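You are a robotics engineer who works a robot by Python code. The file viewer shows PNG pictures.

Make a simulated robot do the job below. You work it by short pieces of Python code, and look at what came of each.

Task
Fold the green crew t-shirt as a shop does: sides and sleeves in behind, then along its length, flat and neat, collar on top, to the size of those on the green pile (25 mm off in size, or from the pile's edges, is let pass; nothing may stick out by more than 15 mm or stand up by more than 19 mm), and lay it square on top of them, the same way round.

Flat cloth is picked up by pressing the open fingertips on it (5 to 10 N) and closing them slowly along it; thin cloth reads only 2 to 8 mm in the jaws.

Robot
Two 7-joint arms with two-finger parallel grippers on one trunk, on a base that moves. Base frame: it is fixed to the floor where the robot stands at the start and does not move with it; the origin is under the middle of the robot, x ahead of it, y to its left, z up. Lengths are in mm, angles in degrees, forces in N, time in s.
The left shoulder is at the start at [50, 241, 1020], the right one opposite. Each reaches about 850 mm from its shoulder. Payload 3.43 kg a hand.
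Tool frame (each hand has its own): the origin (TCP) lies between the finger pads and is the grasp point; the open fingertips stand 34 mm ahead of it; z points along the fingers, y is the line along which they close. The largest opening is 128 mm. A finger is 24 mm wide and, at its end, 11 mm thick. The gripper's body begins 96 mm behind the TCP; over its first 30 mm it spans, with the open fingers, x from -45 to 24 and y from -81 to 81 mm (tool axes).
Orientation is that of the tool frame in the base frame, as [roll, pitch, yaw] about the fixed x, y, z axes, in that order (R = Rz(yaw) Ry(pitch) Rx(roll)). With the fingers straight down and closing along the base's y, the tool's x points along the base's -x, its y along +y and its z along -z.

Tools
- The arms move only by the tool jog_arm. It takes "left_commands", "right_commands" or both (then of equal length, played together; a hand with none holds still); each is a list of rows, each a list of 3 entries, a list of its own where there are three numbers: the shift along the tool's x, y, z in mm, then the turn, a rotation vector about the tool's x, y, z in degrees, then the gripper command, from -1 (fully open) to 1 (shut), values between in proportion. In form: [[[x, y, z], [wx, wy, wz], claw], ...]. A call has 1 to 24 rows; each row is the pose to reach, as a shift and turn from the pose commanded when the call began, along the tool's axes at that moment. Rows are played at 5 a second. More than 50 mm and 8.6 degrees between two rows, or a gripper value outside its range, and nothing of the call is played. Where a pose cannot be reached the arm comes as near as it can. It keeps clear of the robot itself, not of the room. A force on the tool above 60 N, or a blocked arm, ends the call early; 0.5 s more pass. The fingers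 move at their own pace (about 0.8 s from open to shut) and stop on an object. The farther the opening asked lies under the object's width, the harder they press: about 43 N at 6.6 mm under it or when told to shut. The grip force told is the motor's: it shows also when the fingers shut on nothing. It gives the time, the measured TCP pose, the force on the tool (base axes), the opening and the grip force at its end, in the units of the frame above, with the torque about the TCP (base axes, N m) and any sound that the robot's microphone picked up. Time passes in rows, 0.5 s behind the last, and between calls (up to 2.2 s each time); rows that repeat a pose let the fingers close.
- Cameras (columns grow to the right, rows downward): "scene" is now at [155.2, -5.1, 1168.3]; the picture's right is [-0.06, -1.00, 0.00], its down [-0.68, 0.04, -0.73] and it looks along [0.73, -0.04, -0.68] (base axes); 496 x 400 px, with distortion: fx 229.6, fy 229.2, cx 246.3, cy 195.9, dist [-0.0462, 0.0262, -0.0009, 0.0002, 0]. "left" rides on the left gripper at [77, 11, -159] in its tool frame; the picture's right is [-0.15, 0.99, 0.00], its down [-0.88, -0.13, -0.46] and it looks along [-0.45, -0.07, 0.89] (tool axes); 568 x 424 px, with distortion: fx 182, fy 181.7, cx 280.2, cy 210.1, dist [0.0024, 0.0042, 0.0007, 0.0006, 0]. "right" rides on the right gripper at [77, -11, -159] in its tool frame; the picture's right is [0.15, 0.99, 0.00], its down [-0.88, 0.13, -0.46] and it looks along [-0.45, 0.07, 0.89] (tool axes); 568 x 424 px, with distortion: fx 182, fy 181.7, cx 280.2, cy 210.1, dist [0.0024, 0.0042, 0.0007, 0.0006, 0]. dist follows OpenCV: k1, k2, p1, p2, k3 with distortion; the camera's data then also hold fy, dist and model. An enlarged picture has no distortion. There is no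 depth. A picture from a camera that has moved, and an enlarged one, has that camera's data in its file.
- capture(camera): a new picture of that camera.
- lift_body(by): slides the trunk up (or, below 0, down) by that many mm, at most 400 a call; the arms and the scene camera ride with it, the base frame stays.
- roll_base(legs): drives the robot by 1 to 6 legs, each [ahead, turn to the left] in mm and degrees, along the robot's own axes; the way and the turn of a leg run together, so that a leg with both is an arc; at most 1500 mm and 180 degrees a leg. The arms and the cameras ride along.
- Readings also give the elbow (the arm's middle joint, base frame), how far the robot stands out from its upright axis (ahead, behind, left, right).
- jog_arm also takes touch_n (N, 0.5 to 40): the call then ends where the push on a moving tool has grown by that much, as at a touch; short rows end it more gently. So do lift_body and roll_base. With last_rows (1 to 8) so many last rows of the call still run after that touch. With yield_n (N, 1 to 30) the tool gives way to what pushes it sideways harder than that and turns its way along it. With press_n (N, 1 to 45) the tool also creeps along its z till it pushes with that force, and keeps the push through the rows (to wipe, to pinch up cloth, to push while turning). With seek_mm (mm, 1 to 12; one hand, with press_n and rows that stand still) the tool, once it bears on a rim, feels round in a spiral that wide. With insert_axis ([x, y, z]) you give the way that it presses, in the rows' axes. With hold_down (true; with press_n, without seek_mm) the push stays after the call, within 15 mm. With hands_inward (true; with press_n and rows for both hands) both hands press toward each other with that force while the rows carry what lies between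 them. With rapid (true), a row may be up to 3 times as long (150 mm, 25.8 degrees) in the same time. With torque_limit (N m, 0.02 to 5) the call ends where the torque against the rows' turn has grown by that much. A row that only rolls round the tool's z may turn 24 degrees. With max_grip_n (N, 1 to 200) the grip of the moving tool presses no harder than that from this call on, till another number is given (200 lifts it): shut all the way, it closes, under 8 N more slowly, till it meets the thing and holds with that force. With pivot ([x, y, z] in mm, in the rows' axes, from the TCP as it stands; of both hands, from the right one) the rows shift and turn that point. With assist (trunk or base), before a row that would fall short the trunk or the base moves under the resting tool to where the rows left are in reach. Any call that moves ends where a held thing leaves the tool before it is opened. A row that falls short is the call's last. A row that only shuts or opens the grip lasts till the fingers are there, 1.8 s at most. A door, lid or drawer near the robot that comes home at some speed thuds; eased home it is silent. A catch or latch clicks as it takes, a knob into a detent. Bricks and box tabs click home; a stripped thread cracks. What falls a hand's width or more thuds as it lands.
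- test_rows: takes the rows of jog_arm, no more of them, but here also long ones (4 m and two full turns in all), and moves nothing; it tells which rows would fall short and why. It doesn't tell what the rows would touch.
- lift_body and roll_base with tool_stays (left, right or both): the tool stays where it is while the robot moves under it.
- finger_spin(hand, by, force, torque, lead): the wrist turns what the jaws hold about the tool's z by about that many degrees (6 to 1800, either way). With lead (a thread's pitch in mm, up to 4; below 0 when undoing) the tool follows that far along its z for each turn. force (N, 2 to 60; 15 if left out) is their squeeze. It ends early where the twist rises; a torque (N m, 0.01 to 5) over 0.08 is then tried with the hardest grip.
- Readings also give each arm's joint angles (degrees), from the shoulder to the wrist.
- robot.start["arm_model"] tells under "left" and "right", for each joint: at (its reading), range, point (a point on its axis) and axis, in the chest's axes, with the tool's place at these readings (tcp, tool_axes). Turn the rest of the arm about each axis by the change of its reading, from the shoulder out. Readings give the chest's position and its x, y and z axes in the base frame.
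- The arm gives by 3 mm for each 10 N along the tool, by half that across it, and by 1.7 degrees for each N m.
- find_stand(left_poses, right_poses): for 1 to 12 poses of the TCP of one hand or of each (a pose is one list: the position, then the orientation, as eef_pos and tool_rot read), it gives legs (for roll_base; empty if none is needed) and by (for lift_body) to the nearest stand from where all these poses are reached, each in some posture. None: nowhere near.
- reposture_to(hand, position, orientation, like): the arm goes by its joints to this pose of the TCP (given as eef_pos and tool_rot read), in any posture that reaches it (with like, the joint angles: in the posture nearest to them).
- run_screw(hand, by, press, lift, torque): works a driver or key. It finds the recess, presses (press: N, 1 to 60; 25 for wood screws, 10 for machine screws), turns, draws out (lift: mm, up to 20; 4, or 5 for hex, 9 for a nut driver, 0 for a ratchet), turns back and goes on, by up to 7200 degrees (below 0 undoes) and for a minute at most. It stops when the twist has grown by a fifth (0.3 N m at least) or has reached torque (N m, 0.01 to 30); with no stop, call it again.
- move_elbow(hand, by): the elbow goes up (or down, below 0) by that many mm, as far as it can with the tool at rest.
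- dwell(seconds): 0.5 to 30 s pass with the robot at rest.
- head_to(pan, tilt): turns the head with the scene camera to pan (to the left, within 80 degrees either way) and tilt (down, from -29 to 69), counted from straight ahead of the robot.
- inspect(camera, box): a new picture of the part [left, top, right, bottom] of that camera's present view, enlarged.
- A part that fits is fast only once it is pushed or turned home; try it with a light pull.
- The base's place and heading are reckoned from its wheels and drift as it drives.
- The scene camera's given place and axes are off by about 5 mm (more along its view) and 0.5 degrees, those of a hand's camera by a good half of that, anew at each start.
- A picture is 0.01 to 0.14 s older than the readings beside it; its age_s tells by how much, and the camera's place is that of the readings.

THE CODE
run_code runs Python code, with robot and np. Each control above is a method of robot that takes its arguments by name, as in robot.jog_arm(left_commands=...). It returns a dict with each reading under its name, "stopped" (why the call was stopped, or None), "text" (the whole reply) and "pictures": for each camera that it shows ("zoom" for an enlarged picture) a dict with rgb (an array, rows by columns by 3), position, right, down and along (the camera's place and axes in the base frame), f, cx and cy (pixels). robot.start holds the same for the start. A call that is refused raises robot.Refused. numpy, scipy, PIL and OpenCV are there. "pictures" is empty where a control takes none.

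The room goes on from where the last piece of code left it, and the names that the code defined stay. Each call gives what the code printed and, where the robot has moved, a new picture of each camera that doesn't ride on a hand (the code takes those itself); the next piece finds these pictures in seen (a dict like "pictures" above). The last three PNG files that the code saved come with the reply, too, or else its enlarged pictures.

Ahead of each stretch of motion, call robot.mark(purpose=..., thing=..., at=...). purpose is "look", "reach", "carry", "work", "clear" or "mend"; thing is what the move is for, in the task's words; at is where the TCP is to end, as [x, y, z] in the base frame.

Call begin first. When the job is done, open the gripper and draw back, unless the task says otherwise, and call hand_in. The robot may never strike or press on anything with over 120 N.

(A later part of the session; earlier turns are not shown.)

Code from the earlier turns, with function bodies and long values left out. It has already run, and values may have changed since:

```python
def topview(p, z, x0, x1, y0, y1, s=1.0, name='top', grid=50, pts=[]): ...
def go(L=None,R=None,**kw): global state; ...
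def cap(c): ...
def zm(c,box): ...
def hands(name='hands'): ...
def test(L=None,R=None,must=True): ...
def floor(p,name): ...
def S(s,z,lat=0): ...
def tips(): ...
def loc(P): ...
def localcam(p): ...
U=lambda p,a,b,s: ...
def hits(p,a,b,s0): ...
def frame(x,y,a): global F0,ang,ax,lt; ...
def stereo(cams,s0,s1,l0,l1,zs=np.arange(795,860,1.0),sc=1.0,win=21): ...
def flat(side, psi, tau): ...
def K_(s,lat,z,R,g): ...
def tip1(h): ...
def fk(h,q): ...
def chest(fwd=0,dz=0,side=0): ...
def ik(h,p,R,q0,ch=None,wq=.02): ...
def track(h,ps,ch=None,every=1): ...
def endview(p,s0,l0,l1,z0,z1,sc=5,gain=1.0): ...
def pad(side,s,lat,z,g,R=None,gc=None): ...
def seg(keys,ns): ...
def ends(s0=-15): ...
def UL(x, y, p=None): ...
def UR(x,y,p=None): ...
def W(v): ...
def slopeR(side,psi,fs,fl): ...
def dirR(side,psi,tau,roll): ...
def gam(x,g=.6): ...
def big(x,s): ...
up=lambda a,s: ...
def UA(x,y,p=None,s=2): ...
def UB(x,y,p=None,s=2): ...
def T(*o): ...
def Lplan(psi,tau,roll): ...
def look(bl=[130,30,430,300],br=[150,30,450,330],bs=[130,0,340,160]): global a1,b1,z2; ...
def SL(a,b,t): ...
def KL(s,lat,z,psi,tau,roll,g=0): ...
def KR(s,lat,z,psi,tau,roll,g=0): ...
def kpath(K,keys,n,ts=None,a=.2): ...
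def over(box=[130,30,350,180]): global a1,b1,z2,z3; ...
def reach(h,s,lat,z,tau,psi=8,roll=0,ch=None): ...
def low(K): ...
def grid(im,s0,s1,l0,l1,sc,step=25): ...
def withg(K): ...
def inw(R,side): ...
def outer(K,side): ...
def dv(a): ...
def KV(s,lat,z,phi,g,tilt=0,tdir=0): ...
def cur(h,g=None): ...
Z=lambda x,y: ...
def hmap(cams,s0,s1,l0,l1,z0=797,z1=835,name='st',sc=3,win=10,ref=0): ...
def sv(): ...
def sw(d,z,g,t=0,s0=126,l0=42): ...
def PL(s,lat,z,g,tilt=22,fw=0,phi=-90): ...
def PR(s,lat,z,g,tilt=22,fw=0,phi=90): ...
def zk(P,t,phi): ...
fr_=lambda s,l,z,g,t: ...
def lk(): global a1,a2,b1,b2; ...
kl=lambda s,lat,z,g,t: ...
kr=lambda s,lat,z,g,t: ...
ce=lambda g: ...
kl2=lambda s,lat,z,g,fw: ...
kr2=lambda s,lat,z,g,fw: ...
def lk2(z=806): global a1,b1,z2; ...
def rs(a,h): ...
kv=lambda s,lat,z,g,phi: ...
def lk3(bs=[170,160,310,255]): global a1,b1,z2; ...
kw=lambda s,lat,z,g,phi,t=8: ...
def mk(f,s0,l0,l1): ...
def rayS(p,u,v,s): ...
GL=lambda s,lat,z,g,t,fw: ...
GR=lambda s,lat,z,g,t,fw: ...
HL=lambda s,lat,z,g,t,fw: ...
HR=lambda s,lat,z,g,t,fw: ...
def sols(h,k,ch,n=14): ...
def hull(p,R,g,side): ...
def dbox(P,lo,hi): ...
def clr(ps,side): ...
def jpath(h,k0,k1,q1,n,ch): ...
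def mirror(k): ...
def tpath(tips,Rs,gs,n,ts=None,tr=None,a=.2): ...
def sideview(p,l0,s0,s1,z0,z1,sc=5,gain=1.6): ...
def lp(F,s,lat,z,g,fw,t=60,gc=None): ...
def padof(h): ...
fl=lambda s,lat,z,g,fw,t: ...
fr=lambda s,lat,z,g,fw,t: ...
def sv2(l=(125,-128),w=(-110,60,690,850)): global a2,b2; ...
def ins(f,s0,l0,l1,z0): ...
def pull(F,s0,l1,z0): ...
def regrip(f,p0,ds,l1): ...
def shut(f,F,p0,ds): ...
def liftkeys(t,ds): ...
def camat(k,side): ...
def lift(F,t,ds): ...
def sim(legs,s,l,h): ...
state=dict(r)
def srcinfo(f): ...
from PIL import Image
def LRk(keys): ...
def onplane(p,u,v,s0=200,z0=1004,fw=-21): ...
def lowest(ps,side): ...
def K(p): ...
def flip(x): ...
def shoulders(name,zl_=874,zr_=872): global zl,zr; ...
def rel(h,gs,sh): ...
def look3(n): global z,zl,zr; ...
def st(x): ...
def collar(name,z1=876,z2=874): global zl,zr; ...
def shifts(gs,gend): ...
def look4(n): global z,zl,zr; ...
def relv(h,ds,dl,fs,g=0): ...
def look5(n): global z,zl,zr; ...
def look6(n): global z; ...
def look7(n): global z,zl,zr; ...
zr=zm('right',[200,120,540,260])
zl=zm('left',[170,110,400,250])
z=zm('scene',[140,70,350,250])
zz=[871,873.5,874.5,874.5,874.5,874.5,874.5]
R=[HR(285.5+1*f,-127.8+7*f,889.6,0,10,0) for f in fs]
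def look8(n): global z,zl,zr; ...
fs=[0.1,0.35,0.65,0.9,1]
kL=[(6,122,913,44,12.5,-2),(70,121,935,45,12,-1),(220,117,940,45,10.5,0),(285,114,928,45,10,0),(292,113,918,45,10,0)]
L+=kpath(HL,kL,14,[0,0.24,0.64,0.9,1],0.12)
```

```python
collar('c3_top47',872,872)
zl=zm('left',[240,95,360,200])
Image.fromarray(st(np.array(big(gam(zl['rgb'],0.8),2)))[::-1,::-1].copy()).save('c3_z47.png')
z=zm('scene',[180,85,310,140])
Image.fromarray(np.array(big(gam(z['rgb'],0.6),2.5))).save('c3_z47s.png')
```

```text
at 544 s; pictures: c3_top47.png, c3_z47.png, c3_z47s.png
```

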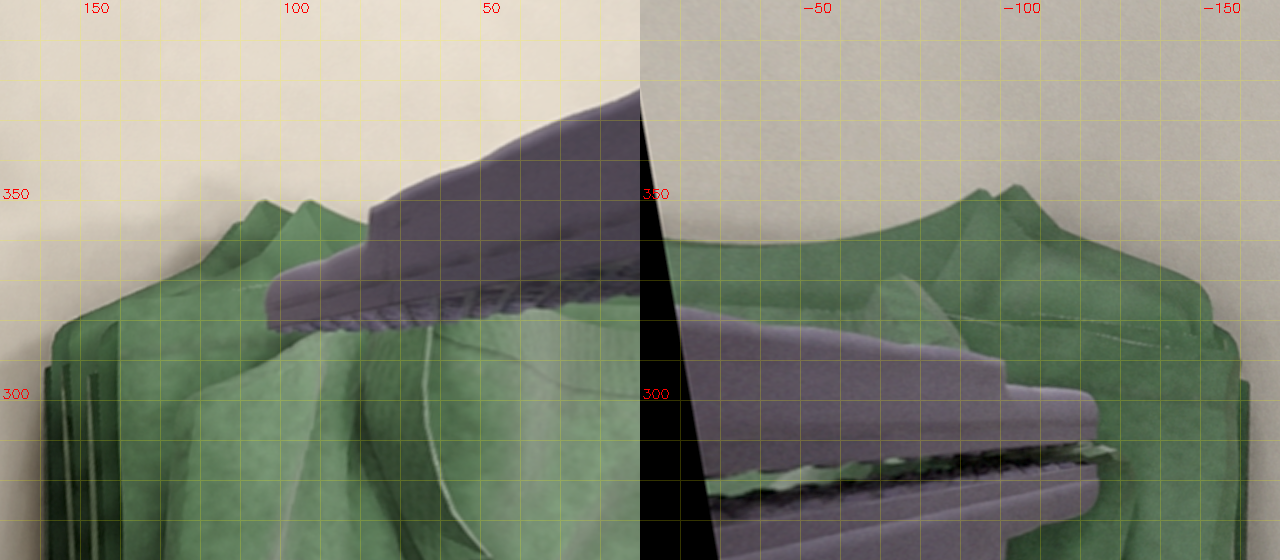

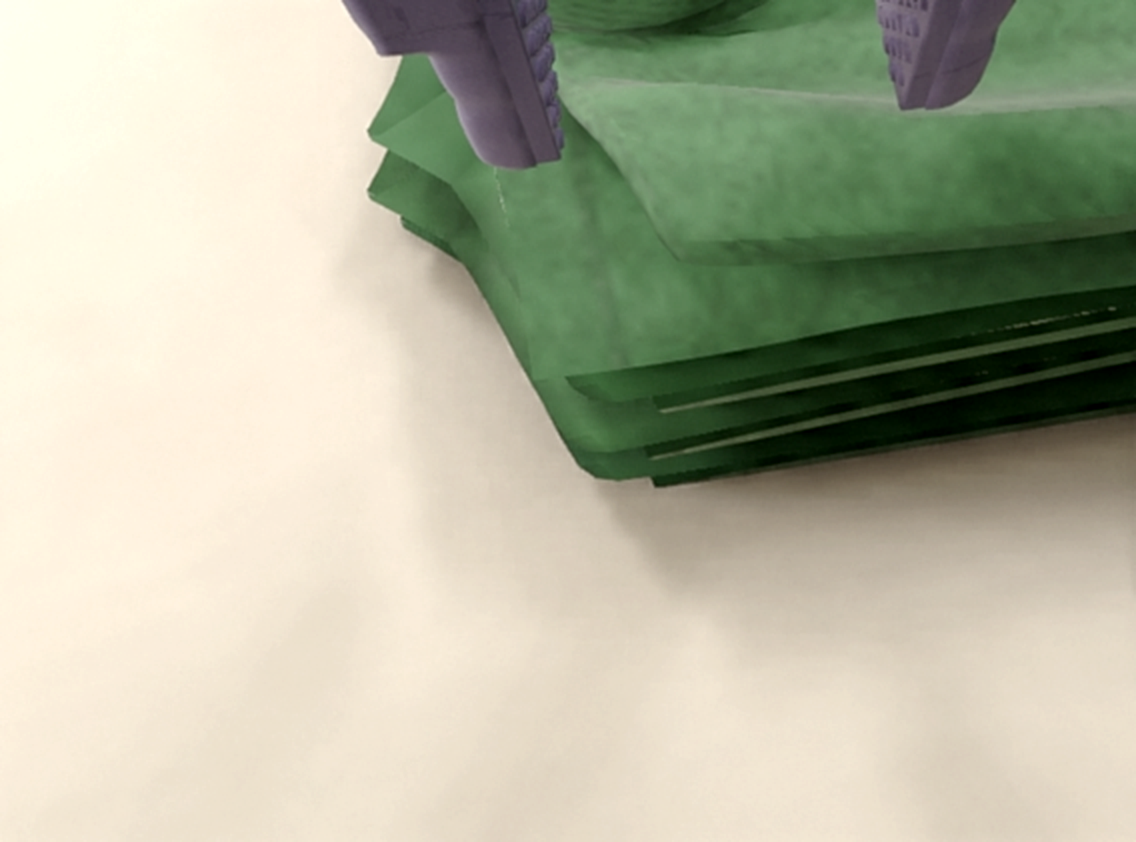

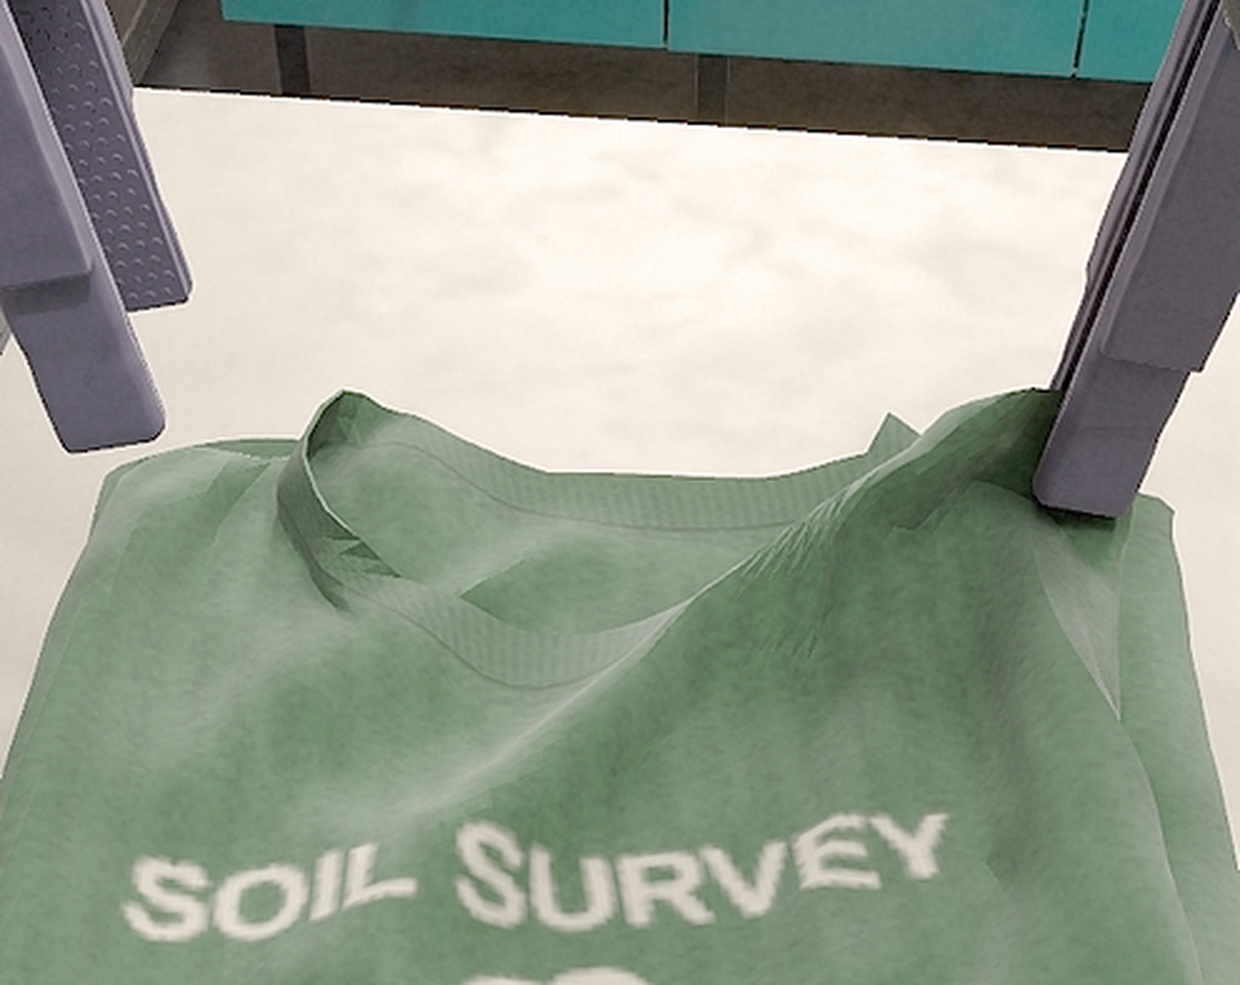

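```python
ks=[(293.5,910),(295,900),(295,890),(295,881),(295,875),(295,872.5)]
L=[HL(s,112,z,46,10,0) for s,z in ks]
gs=[40,34,28,22,16,10,4,0,0,0]; lag=[46]+gs[:-1]
L+=[HL(295-(46-max(l_,4))/2,112,872.5,g,10,0) for g,l_ in zip(gs,lag)]
test(L,None)
r=go(L,None)
print(tip1('left'),tip1('right'))
zl=zm('left',[205,115,375,235])
Image.fromarray(st(np.array(big(gam(zl['rgb'],0.8),2)))[::-1,::-1].copy()).save('c3_z48.png')
z=zm('scene',[180,85,310,140])
Image.fromarray(np.array(big(gam(z['rgb'],0.6),2.5))).save('c3_z48s.png')
```

```text
every row is in reach
t 547.3 stopped None
left [1587.3, -31.6, 907.1] [179.8, 10.0, 9.2] F [-0.4, 2.1, 2.9] open 2.7 5.8 q [109.4, 14.6, -122.9, 54.4, -49.5, 74.8, 119.7] elb [1725.0, 257.0, 1181.0]
right [1347.4, -82.6, 923.1] [-179.9, 10.3, -171.2] F [1.0, 0.3, -0.2] open 3.7 12.7 q [108.4, 12.7, -120.7, 47.4, -49.7, 79.0, 117.1] elb [1138.0, 160.0, 1176.0]
{"left joints allow a turn about the tool's z of": [290.0, -60.0], 'trunk travel left (down, up)': [-261.0, 140.0], 'robot x, y, heading': [1370.4, 547.6, -81.1], 'stands out': [680.0, 280.0, 380.0, 370.0], 'chest position': [1372.4, 545.8, 1089.6], 'head pan, tilt': [-0.1, 54.9], 'stops so far': 1, 'left_mean force': [-0.63, 2.25, 2.81], 'right_mean force': [0.97, 0.34, -0.08]}
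[274.1 112.3 873.6] [ 286.5 -120.7  889.6]
at 547 s; pictures: scene, c3_z48.png, c3_z48s.png
```

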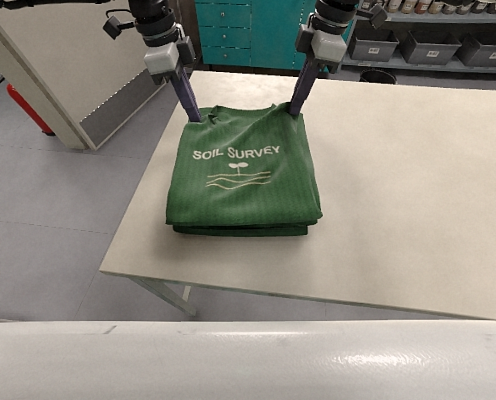

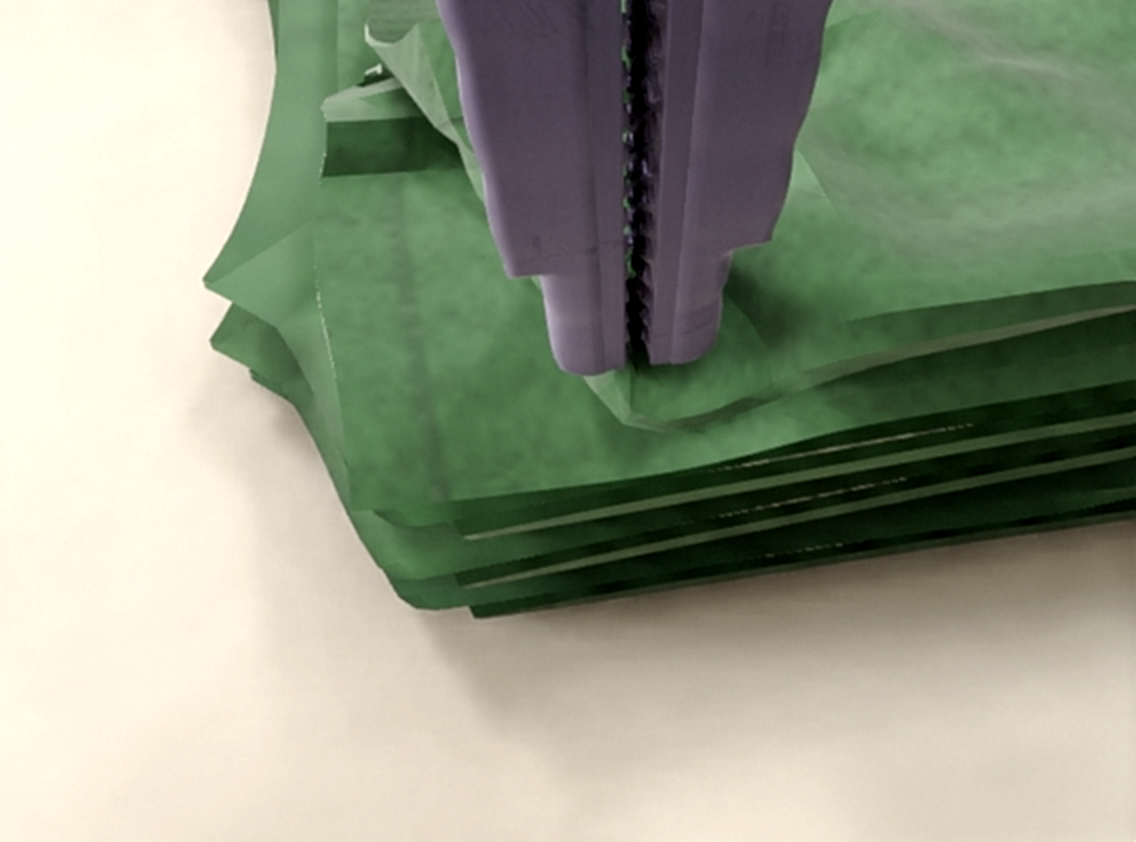

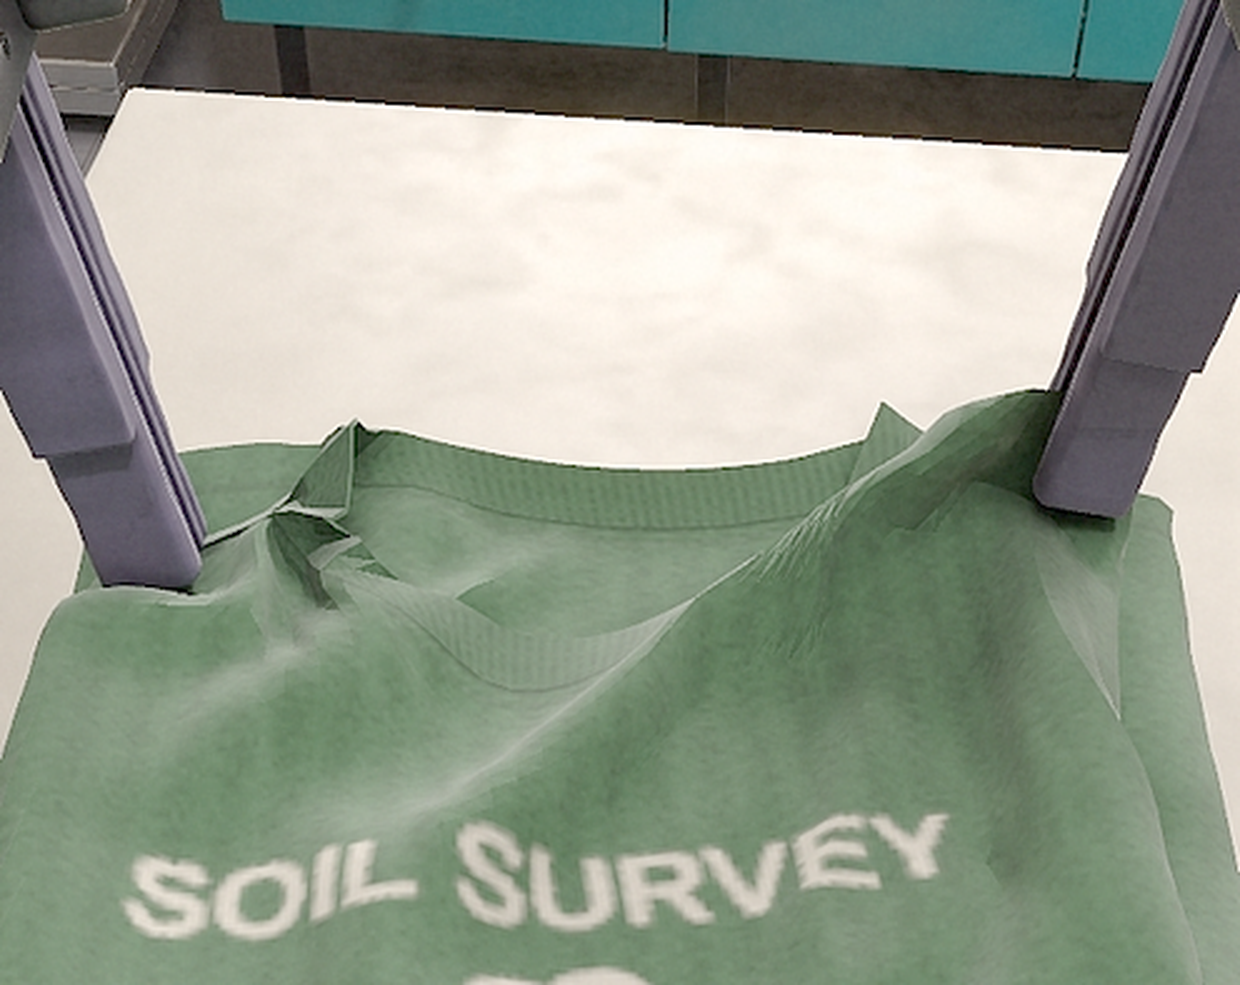

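```python
kL=[(274.1,112.3,873.6,0,10,0),(278,113,884,0,10,0),(292,116,896,0,10,0),(305,119,900,0,10,0.5)]
kR=[(286.5,-120.7,889.6,0,10,0),(286.7,-121.5,892,0,10,0),(287.5,-125,898,0,10,0),(288,-128,902,0,10,0)]
L=kpath(HL,kL,9,[0,0.28,0.66,1],0.2); R=kpath(HR,kR,9,[0,0.28,0.66,1],0.2)
test(L,R)
robot.mark(purpose='mend',thing='collar half of the green crew t-shirt, drawn taut',at=[float(x) for x in L[-1][0]])
r=go(L,R)
print(tip1('left'),tip1('right'))
look8(49)
```

```text
every row is in reach
t 549.4 stopped None
left [1598.2, -60.2, 932.5] [180.0, 10.2, 9.1] F [-0.7, 1.7, 1.4] open 1.7 42.5 q [106.3, 8.0, -121.1, 35.4, -48.0, 83.8, 111.6] elb [1691.0, 243.0, 1166.0]
right [1340.6, -85.6, 935.1] [179.6, 9.8, -170.8] F [0.0, 1.4, 0.1] open 3.7 12.4 q [108.7, 12.1, -120.4, 44.5, -49.5, 82.0, 115.2] elb [1141.0, 161.0, 1179.0]
{"left joints allow a turn about the tool's z of": [280.0, -60.0], "right joints allow a turn about the tool's z of": [60.0, -290.0], 'trunk travel left (down, up)': [-261.0, 140.0], 'robot x, y, heading': [1370.4, 547.6, -81.1], 'stands out': [700.0, 280.0, 340.0, 360.0], 'chest position': [1372.3, 545.8, 1089.6], 'head pan, tilt': [-0.1, 54.9], 'stops so far': 1}
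[304.  118.4 899. ] [ 288.1 -128.1  901.6]
[ 313.9  227.8 1075. ] [ 300.  -237.5 1078.7]
at 550 s; pictures: scene, c3_z49.png, c3_top49b.png, c3_top49.png
```

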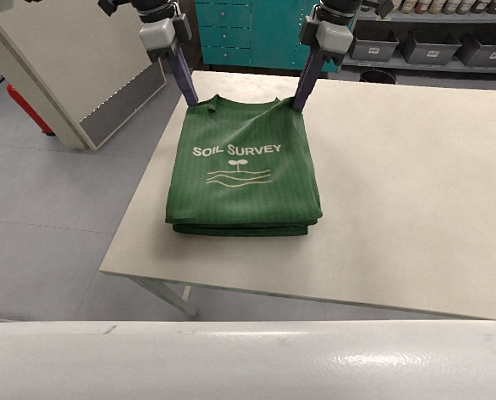

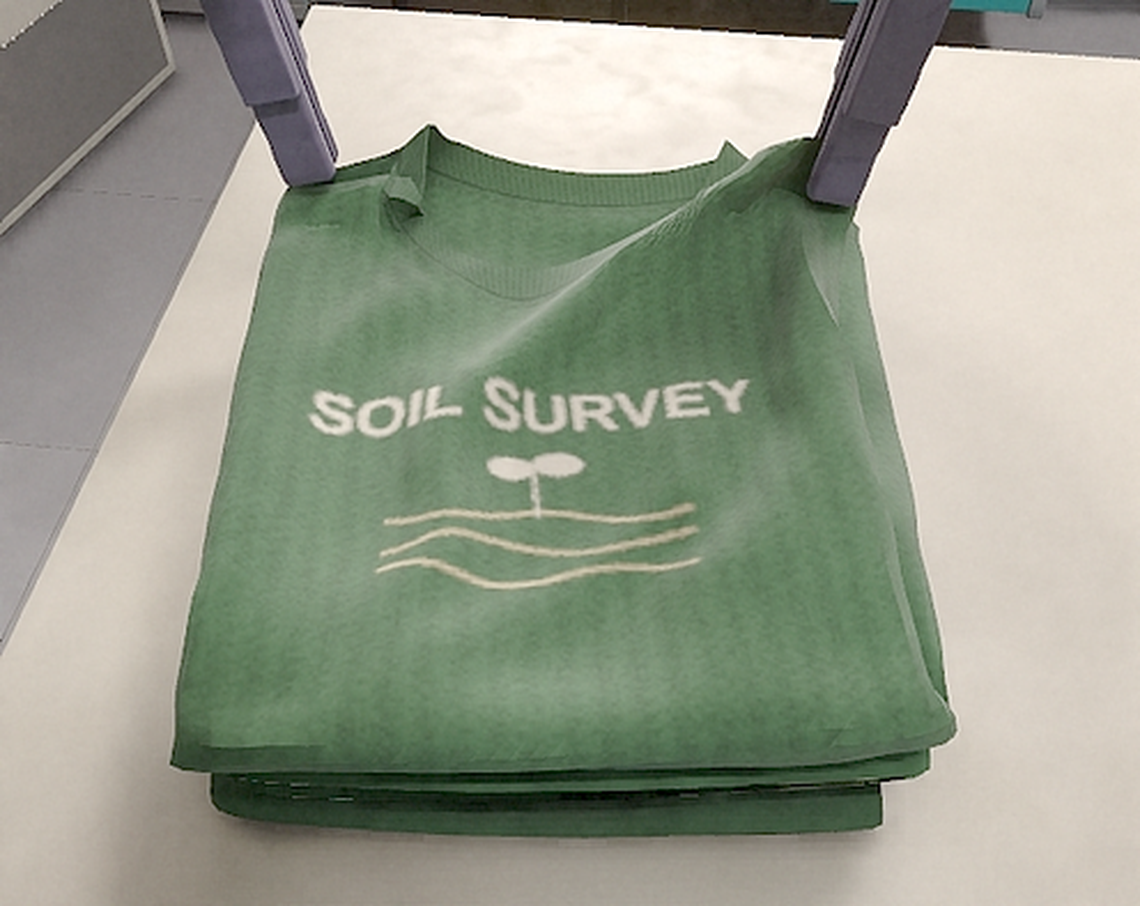

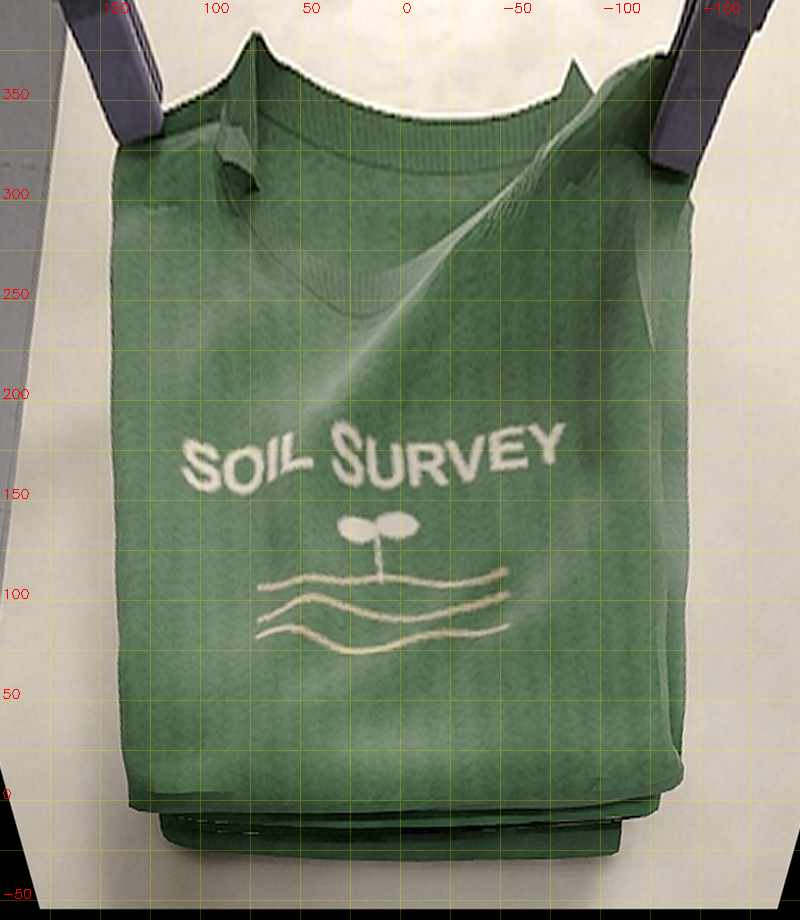

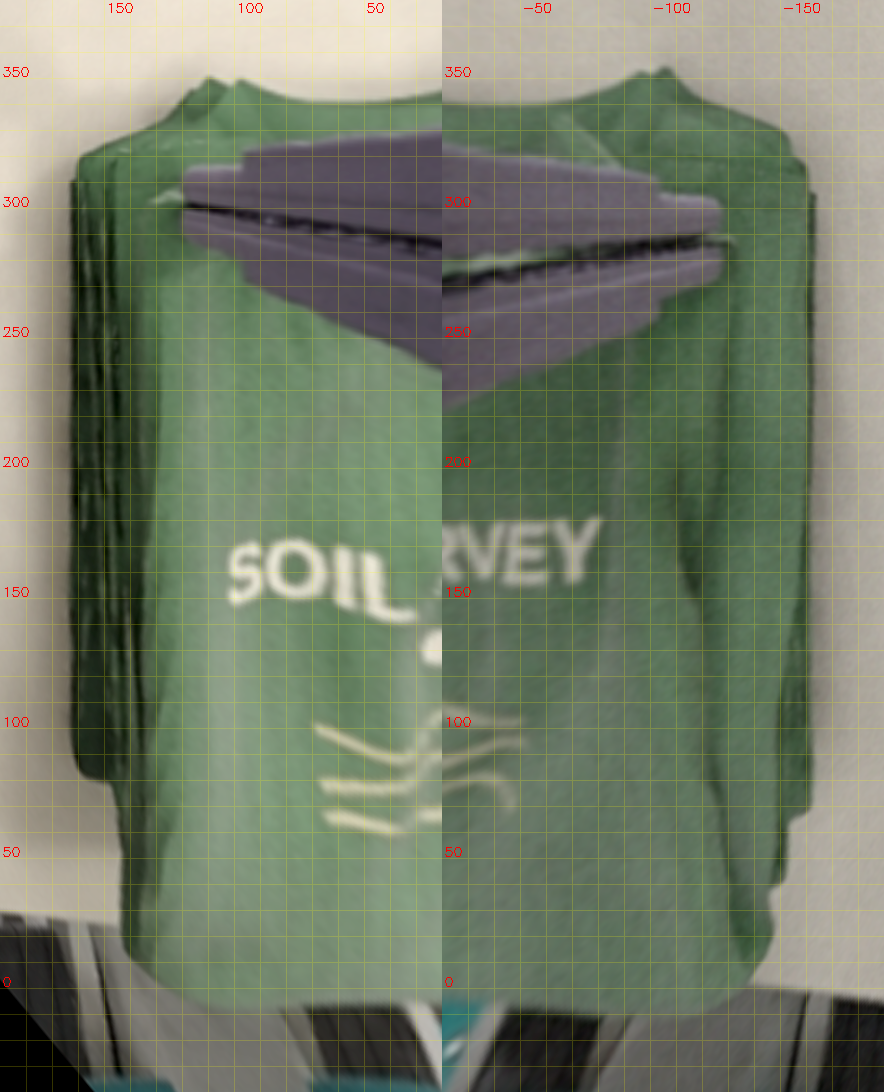

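```python
kl=[(305.5,118.5,899,0,1),(309,119,898,0,1.5),(313,119.5,896,0,2),(315.5,120,893,0,3),(316,120,890,0,3),(316,120,889,14,3),(319,120,889,26,4),(325,120.5,888,36,5.5),(331,121,888,42,7),(336,122,889,44,8),(338,123,894,44,8.5),(338,125,906,44,8.5),(336,128,922,44,8),(333,131,934,44,7.5),(331,132,938,44,7)]
kr=[(288.2,-128,901,0,0),(288.6,-128.5,900,0,0),(289.3,-129,897,0,0),(290,-129.5,894,0,0),(290.5,-130,891,0,0),(290.5,-130,890,14,0),(294,-130,889,30,0),(304,-131,888,42,1),(317,-132,887,46,3.5),(329,-133,887,46,6),(335,-134,892,46,8),(336,-135,906,46,8.5),(335,-137,922,46,8),(332,-139,934,46,7.5),(331,-140,938,46,7)]
L=[HL(s,l,z,g,10,fw) for s,l,z,g,fw in kl]; R=[HR(s,l,z,g,10,fw) for s,l,z,g,fw in kr]
test(L,R)
robot.mark(purpose='mend',thing='shoulders of the green crew t-shirt, laid down over the hem',at=[float(x) for x in L[-1][0]])
r=go(L,R)
print(tip1('left'),tip1('right'))
look8(50)
```

```text
every row is in reach
t 552.9 stopped None
left [1615.0, -81.5, 971.4] [172.7, 9.9, 7.5] F [0.3, 2.3, 1.0] open 45.1 0.0 q [109.9, 9.6, -120.3, 36.1, -50.5, 80.9, 110.1] elb [1699.0, 250.0, 1185.0]
right [1335.4, -126.0, 971.2] [-173.0, 9.9, -169.4] F [-0.1, 0.4, 0.0] open 45.7 0.0 q [109.4, 9.8, -119.0, 35.6, -51.6, 81.7, 110.0] elb [1154.0, 162.0, 1183.0]
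{"left joints allow a turn about the tool's z of": [280.0, -60.0], "right joints allow a turn about the tool's z of": [60.0, -280.0], 'trunk travel left (down, up)': [-261.0, 140.0], 'robot x, y, heading': [1370.4, 547.6, -81.1], 'stands out': [710.0, 280.0, 350.0, 350.0], 'chest position': [1372.5, 545.6, 1089.6], 'head pan, tilt': [-0.1, 54.9], 'stops so far': 1}
[331.8 131.8 938.2] [ 331.4 -139.5  938. ]
[ 320.2  240.5 1114.6] [ 321.  -249.6 1114.8]
at 553 s; pictures: scene, c3_z50.png, c3_top50b.png, c3_top50.png
```

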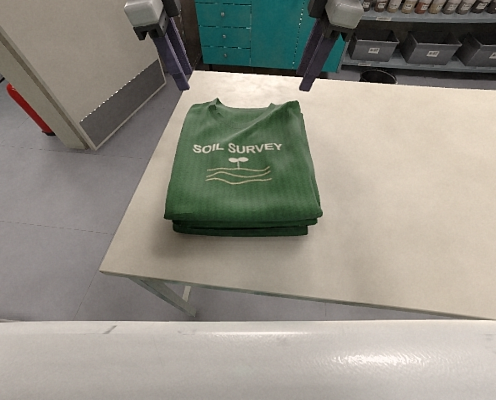

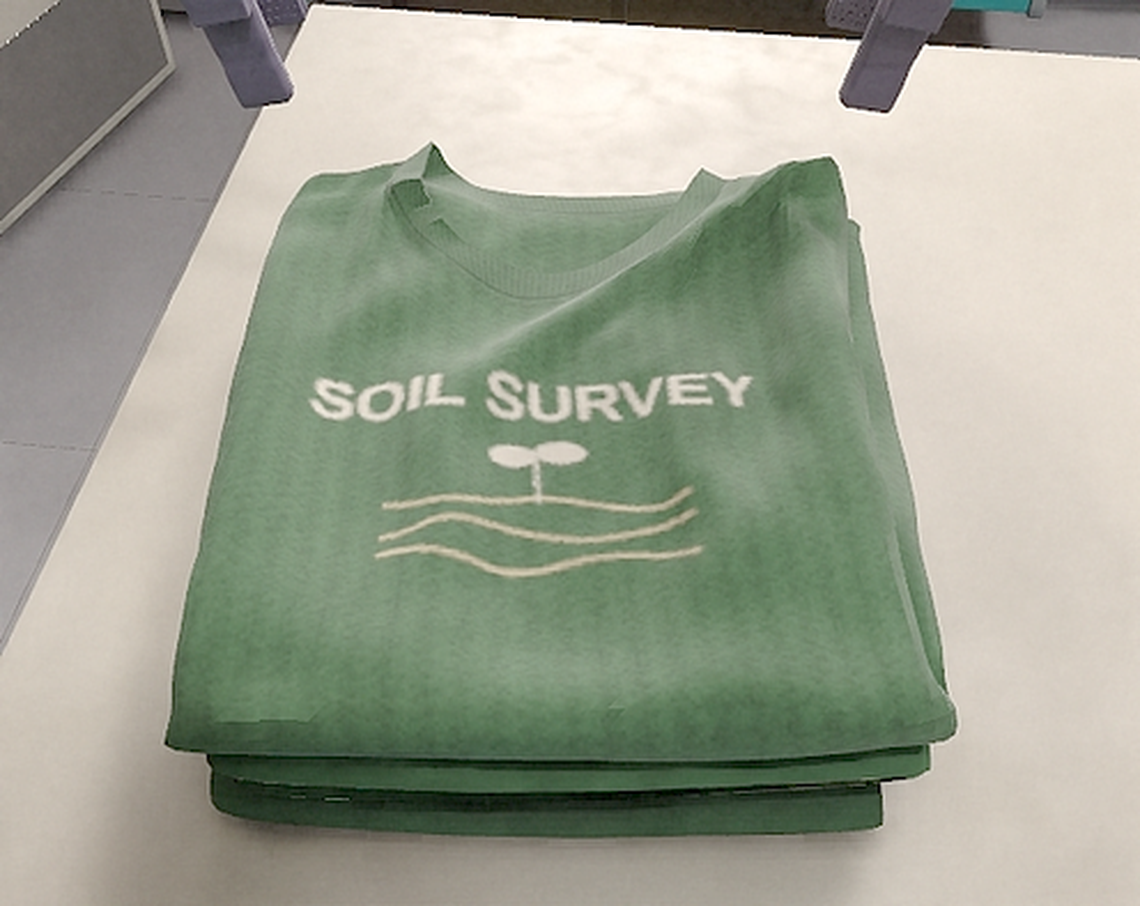

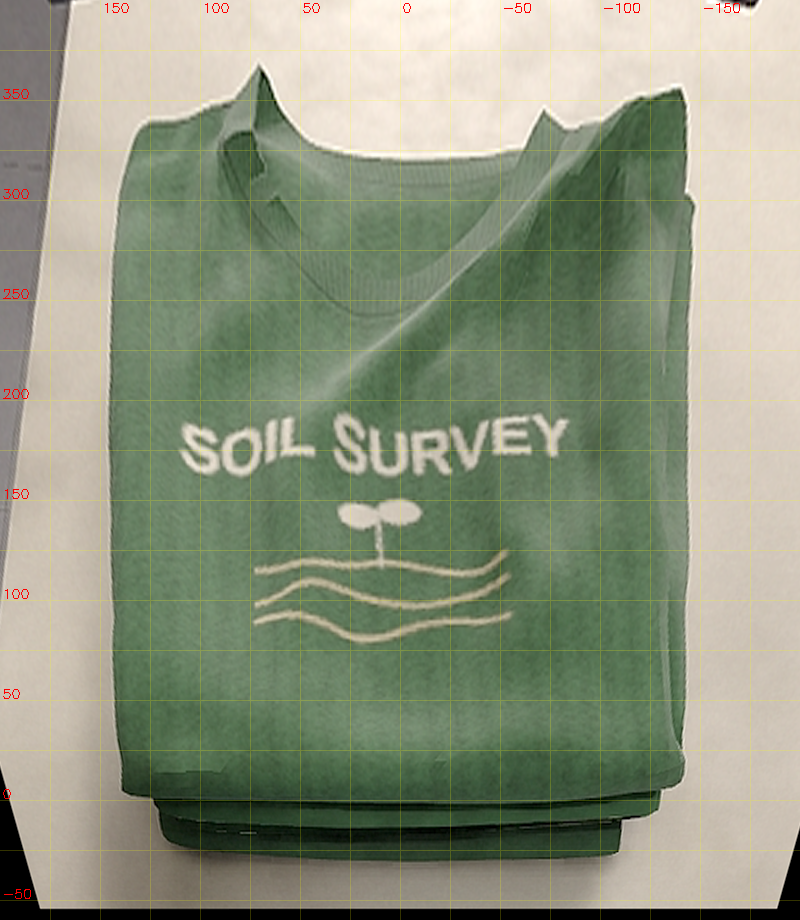

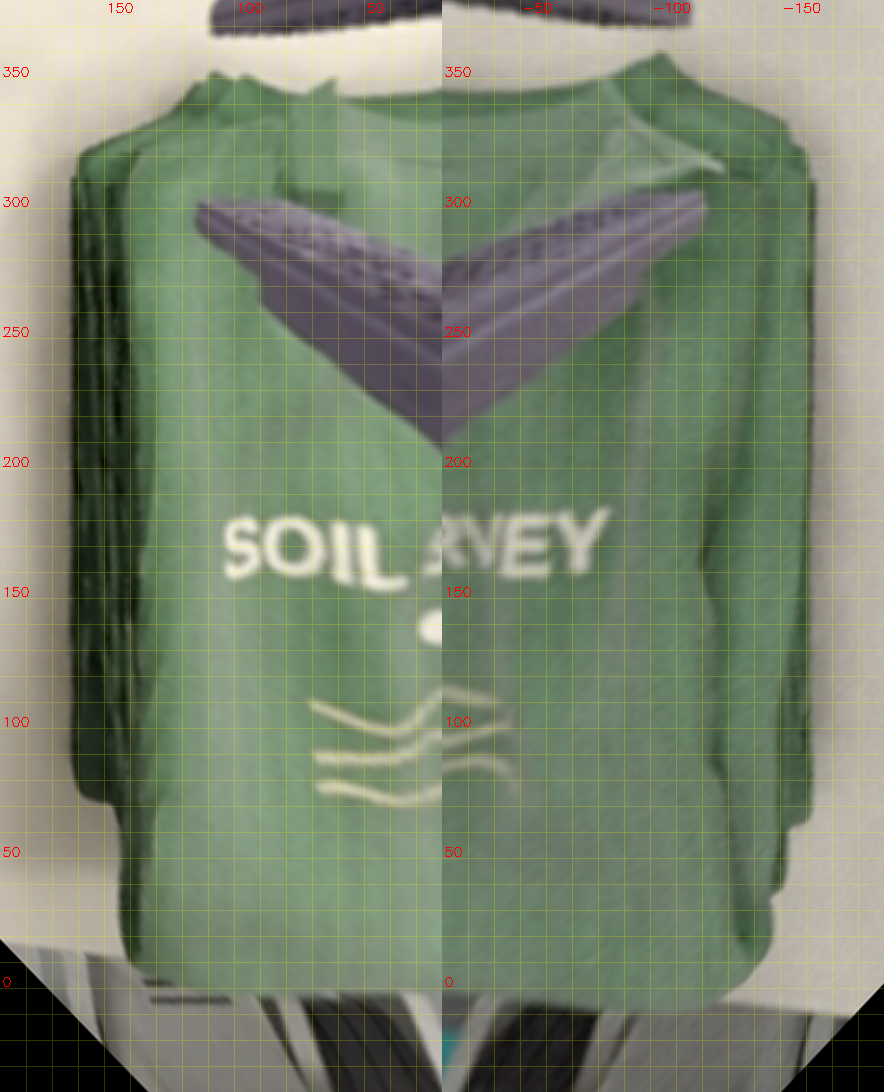

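```python
look8(51)
```

```text
[ 320.2  240.5 1114.6] [ 321.  -249.6 1114.8]
at 553 s; pictures: c3_z51.png, c3_top51b.png, c3_top51.png
```

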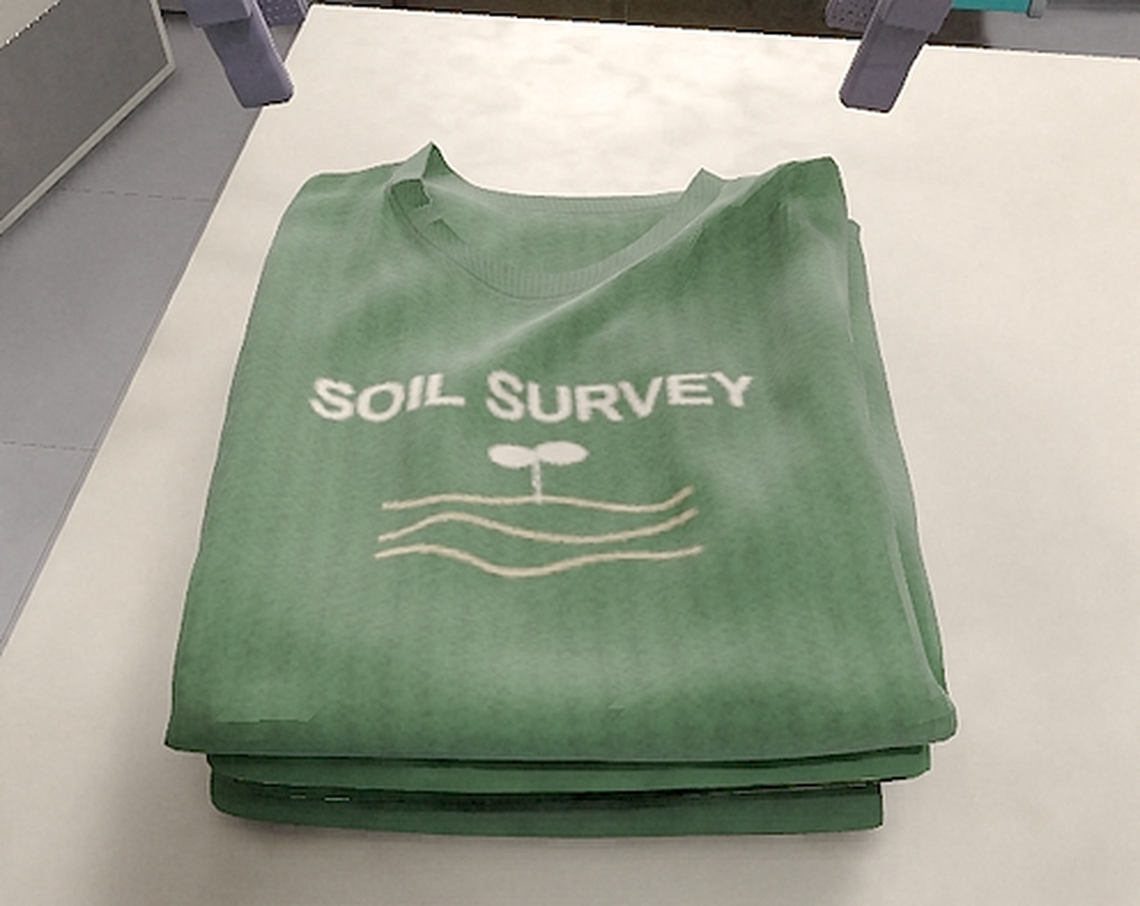

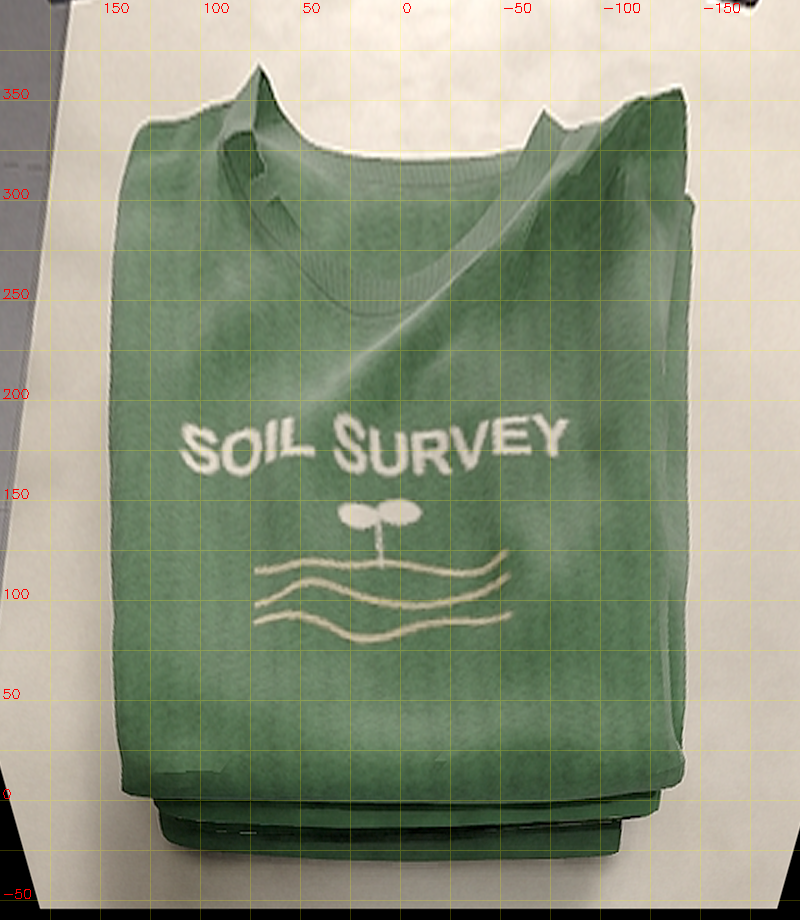

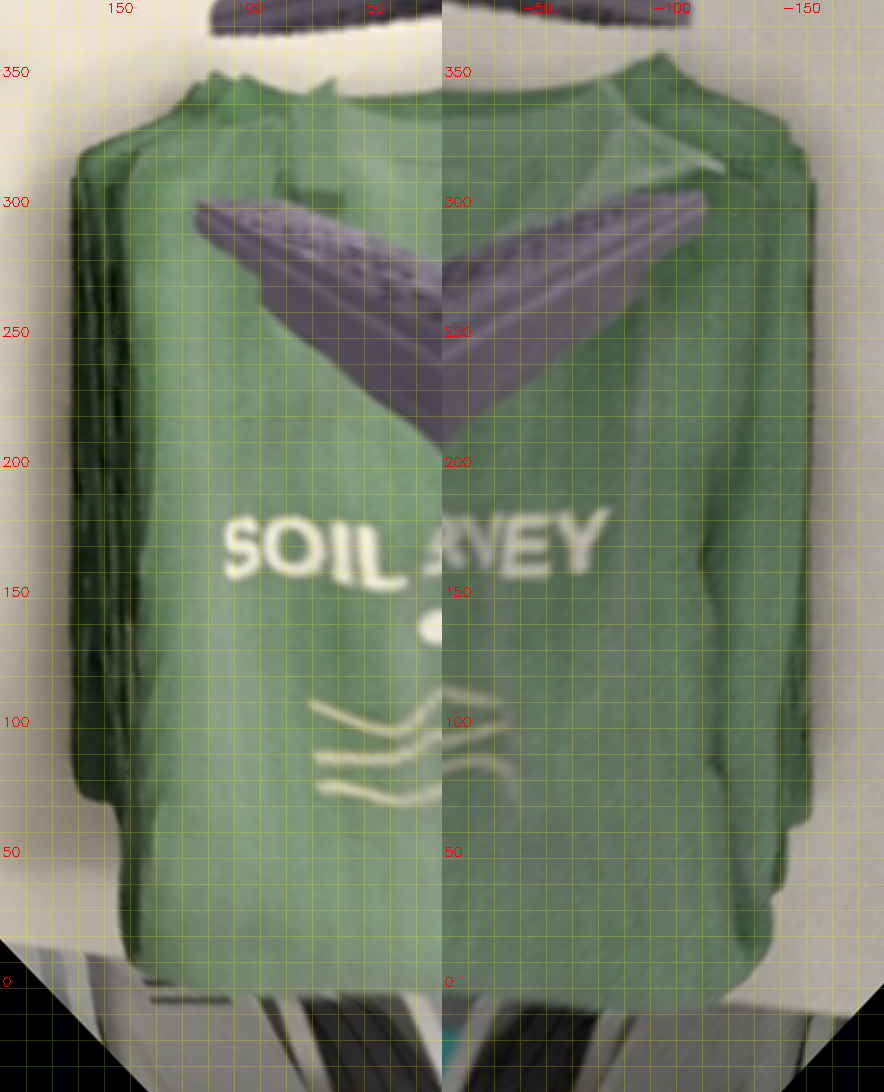

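```python
a,b=hands('c4_h')
z1=zm('scene',[250,85,320,150])
Image.fromarray(np.array(big(gam(z1['rgb'],0.65),2))).save('c4_zs.png')
print(state['left_eef_pos'],state['right_eef_pos'],tip1('left'),tip1('right'))
print(loc(z1['position']))
```

```text
[1615.0, -81.5, 971.4] [1335.4, -126.0, 971.2] [331.8 131.8 938.2] [ 331.4 -139.5  938. ]
[-188.2   -3.5 1225.2]
at 553 s; pictures: c4_h.png, c4_zs.png
```

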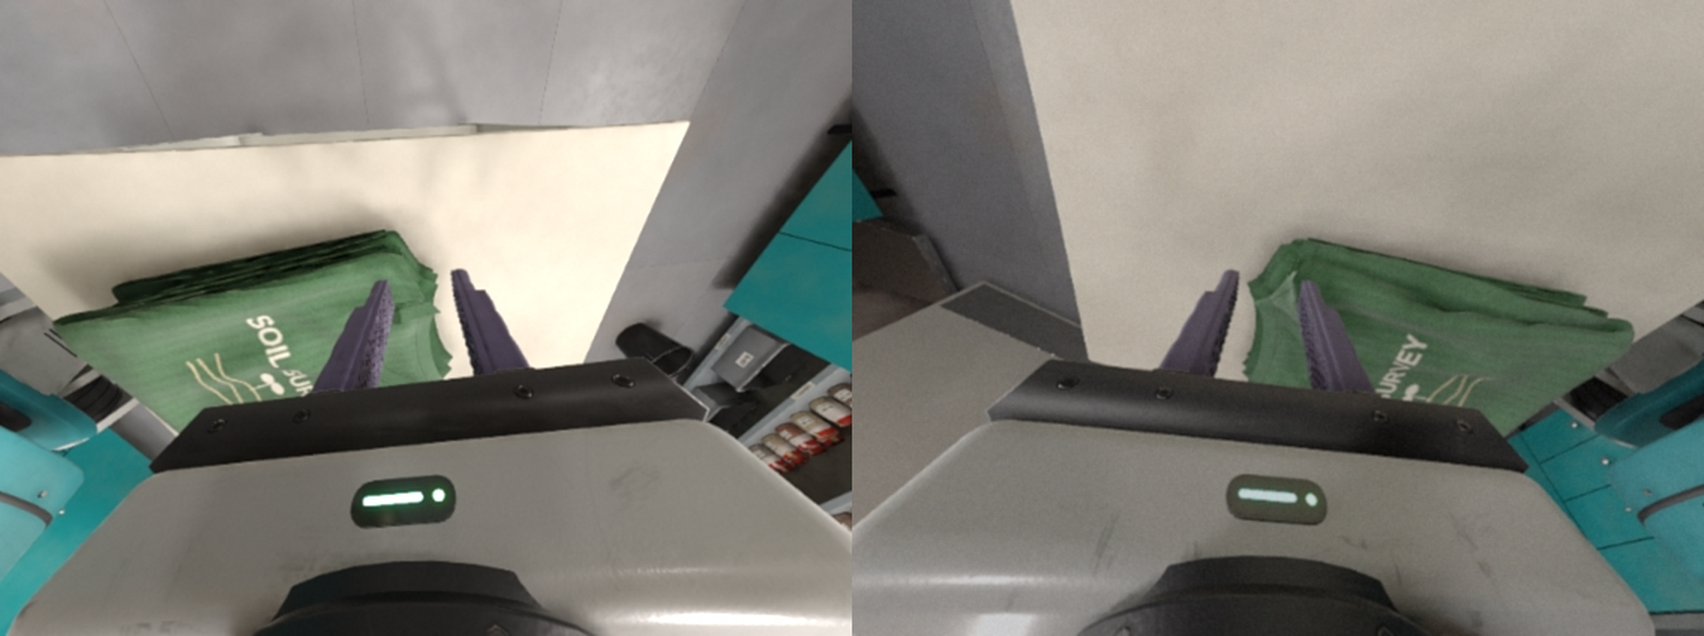

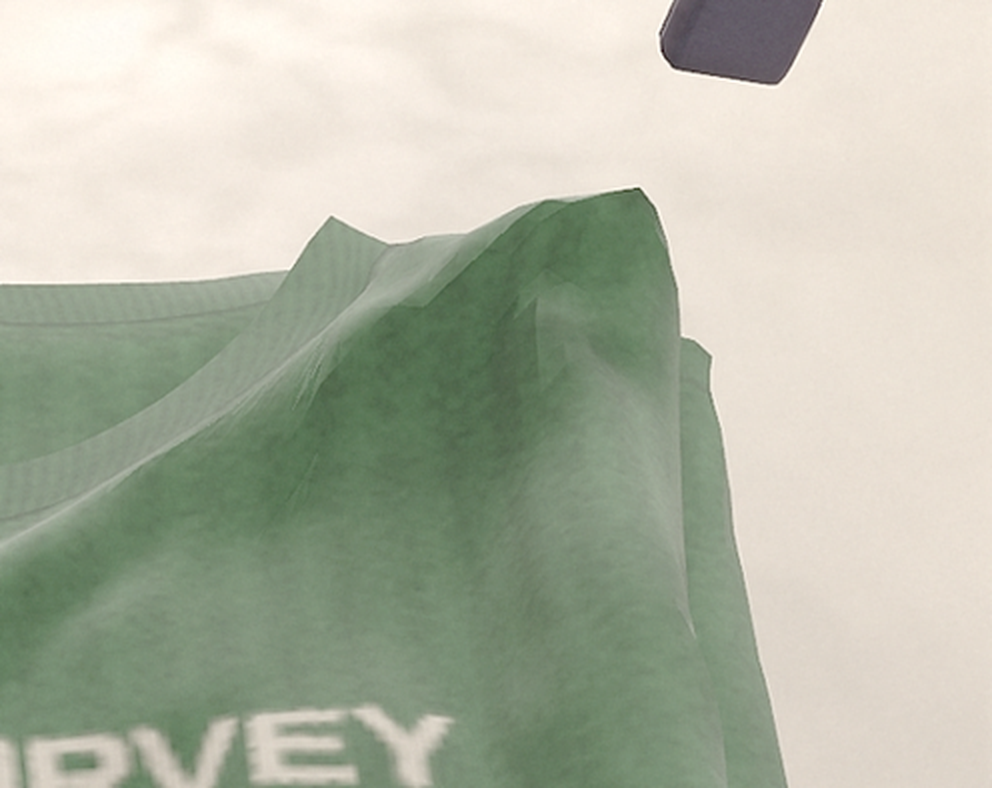

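```python
zr=zm('right',[250,140,350,230])
Image.fromarray(np.array(big(gam(zr['rgb'],0.65),2))).save('c4_zr.png')
zr2=zm('right',[330,150,530,290])
Image.fromarray(np.array(big(gam(zr2['rgb'],0.65),2))).save('c4_zr2.png')
zl=zm('left',[220,140,320,250])
Image.fromarray(np.array(big(gam(zl['rgb'],0.65),2))).save('c4_zl.png')
print(zr['rgb'].shape,z1['rgb'].shape,zl['rgb'].shape)
```

```text
(421, 568, 3) (394, 496, 3) (421, 568, 3)
at 553 s; pictures: c4_zr.png, c4_zr2.png, c4_zl.png
```

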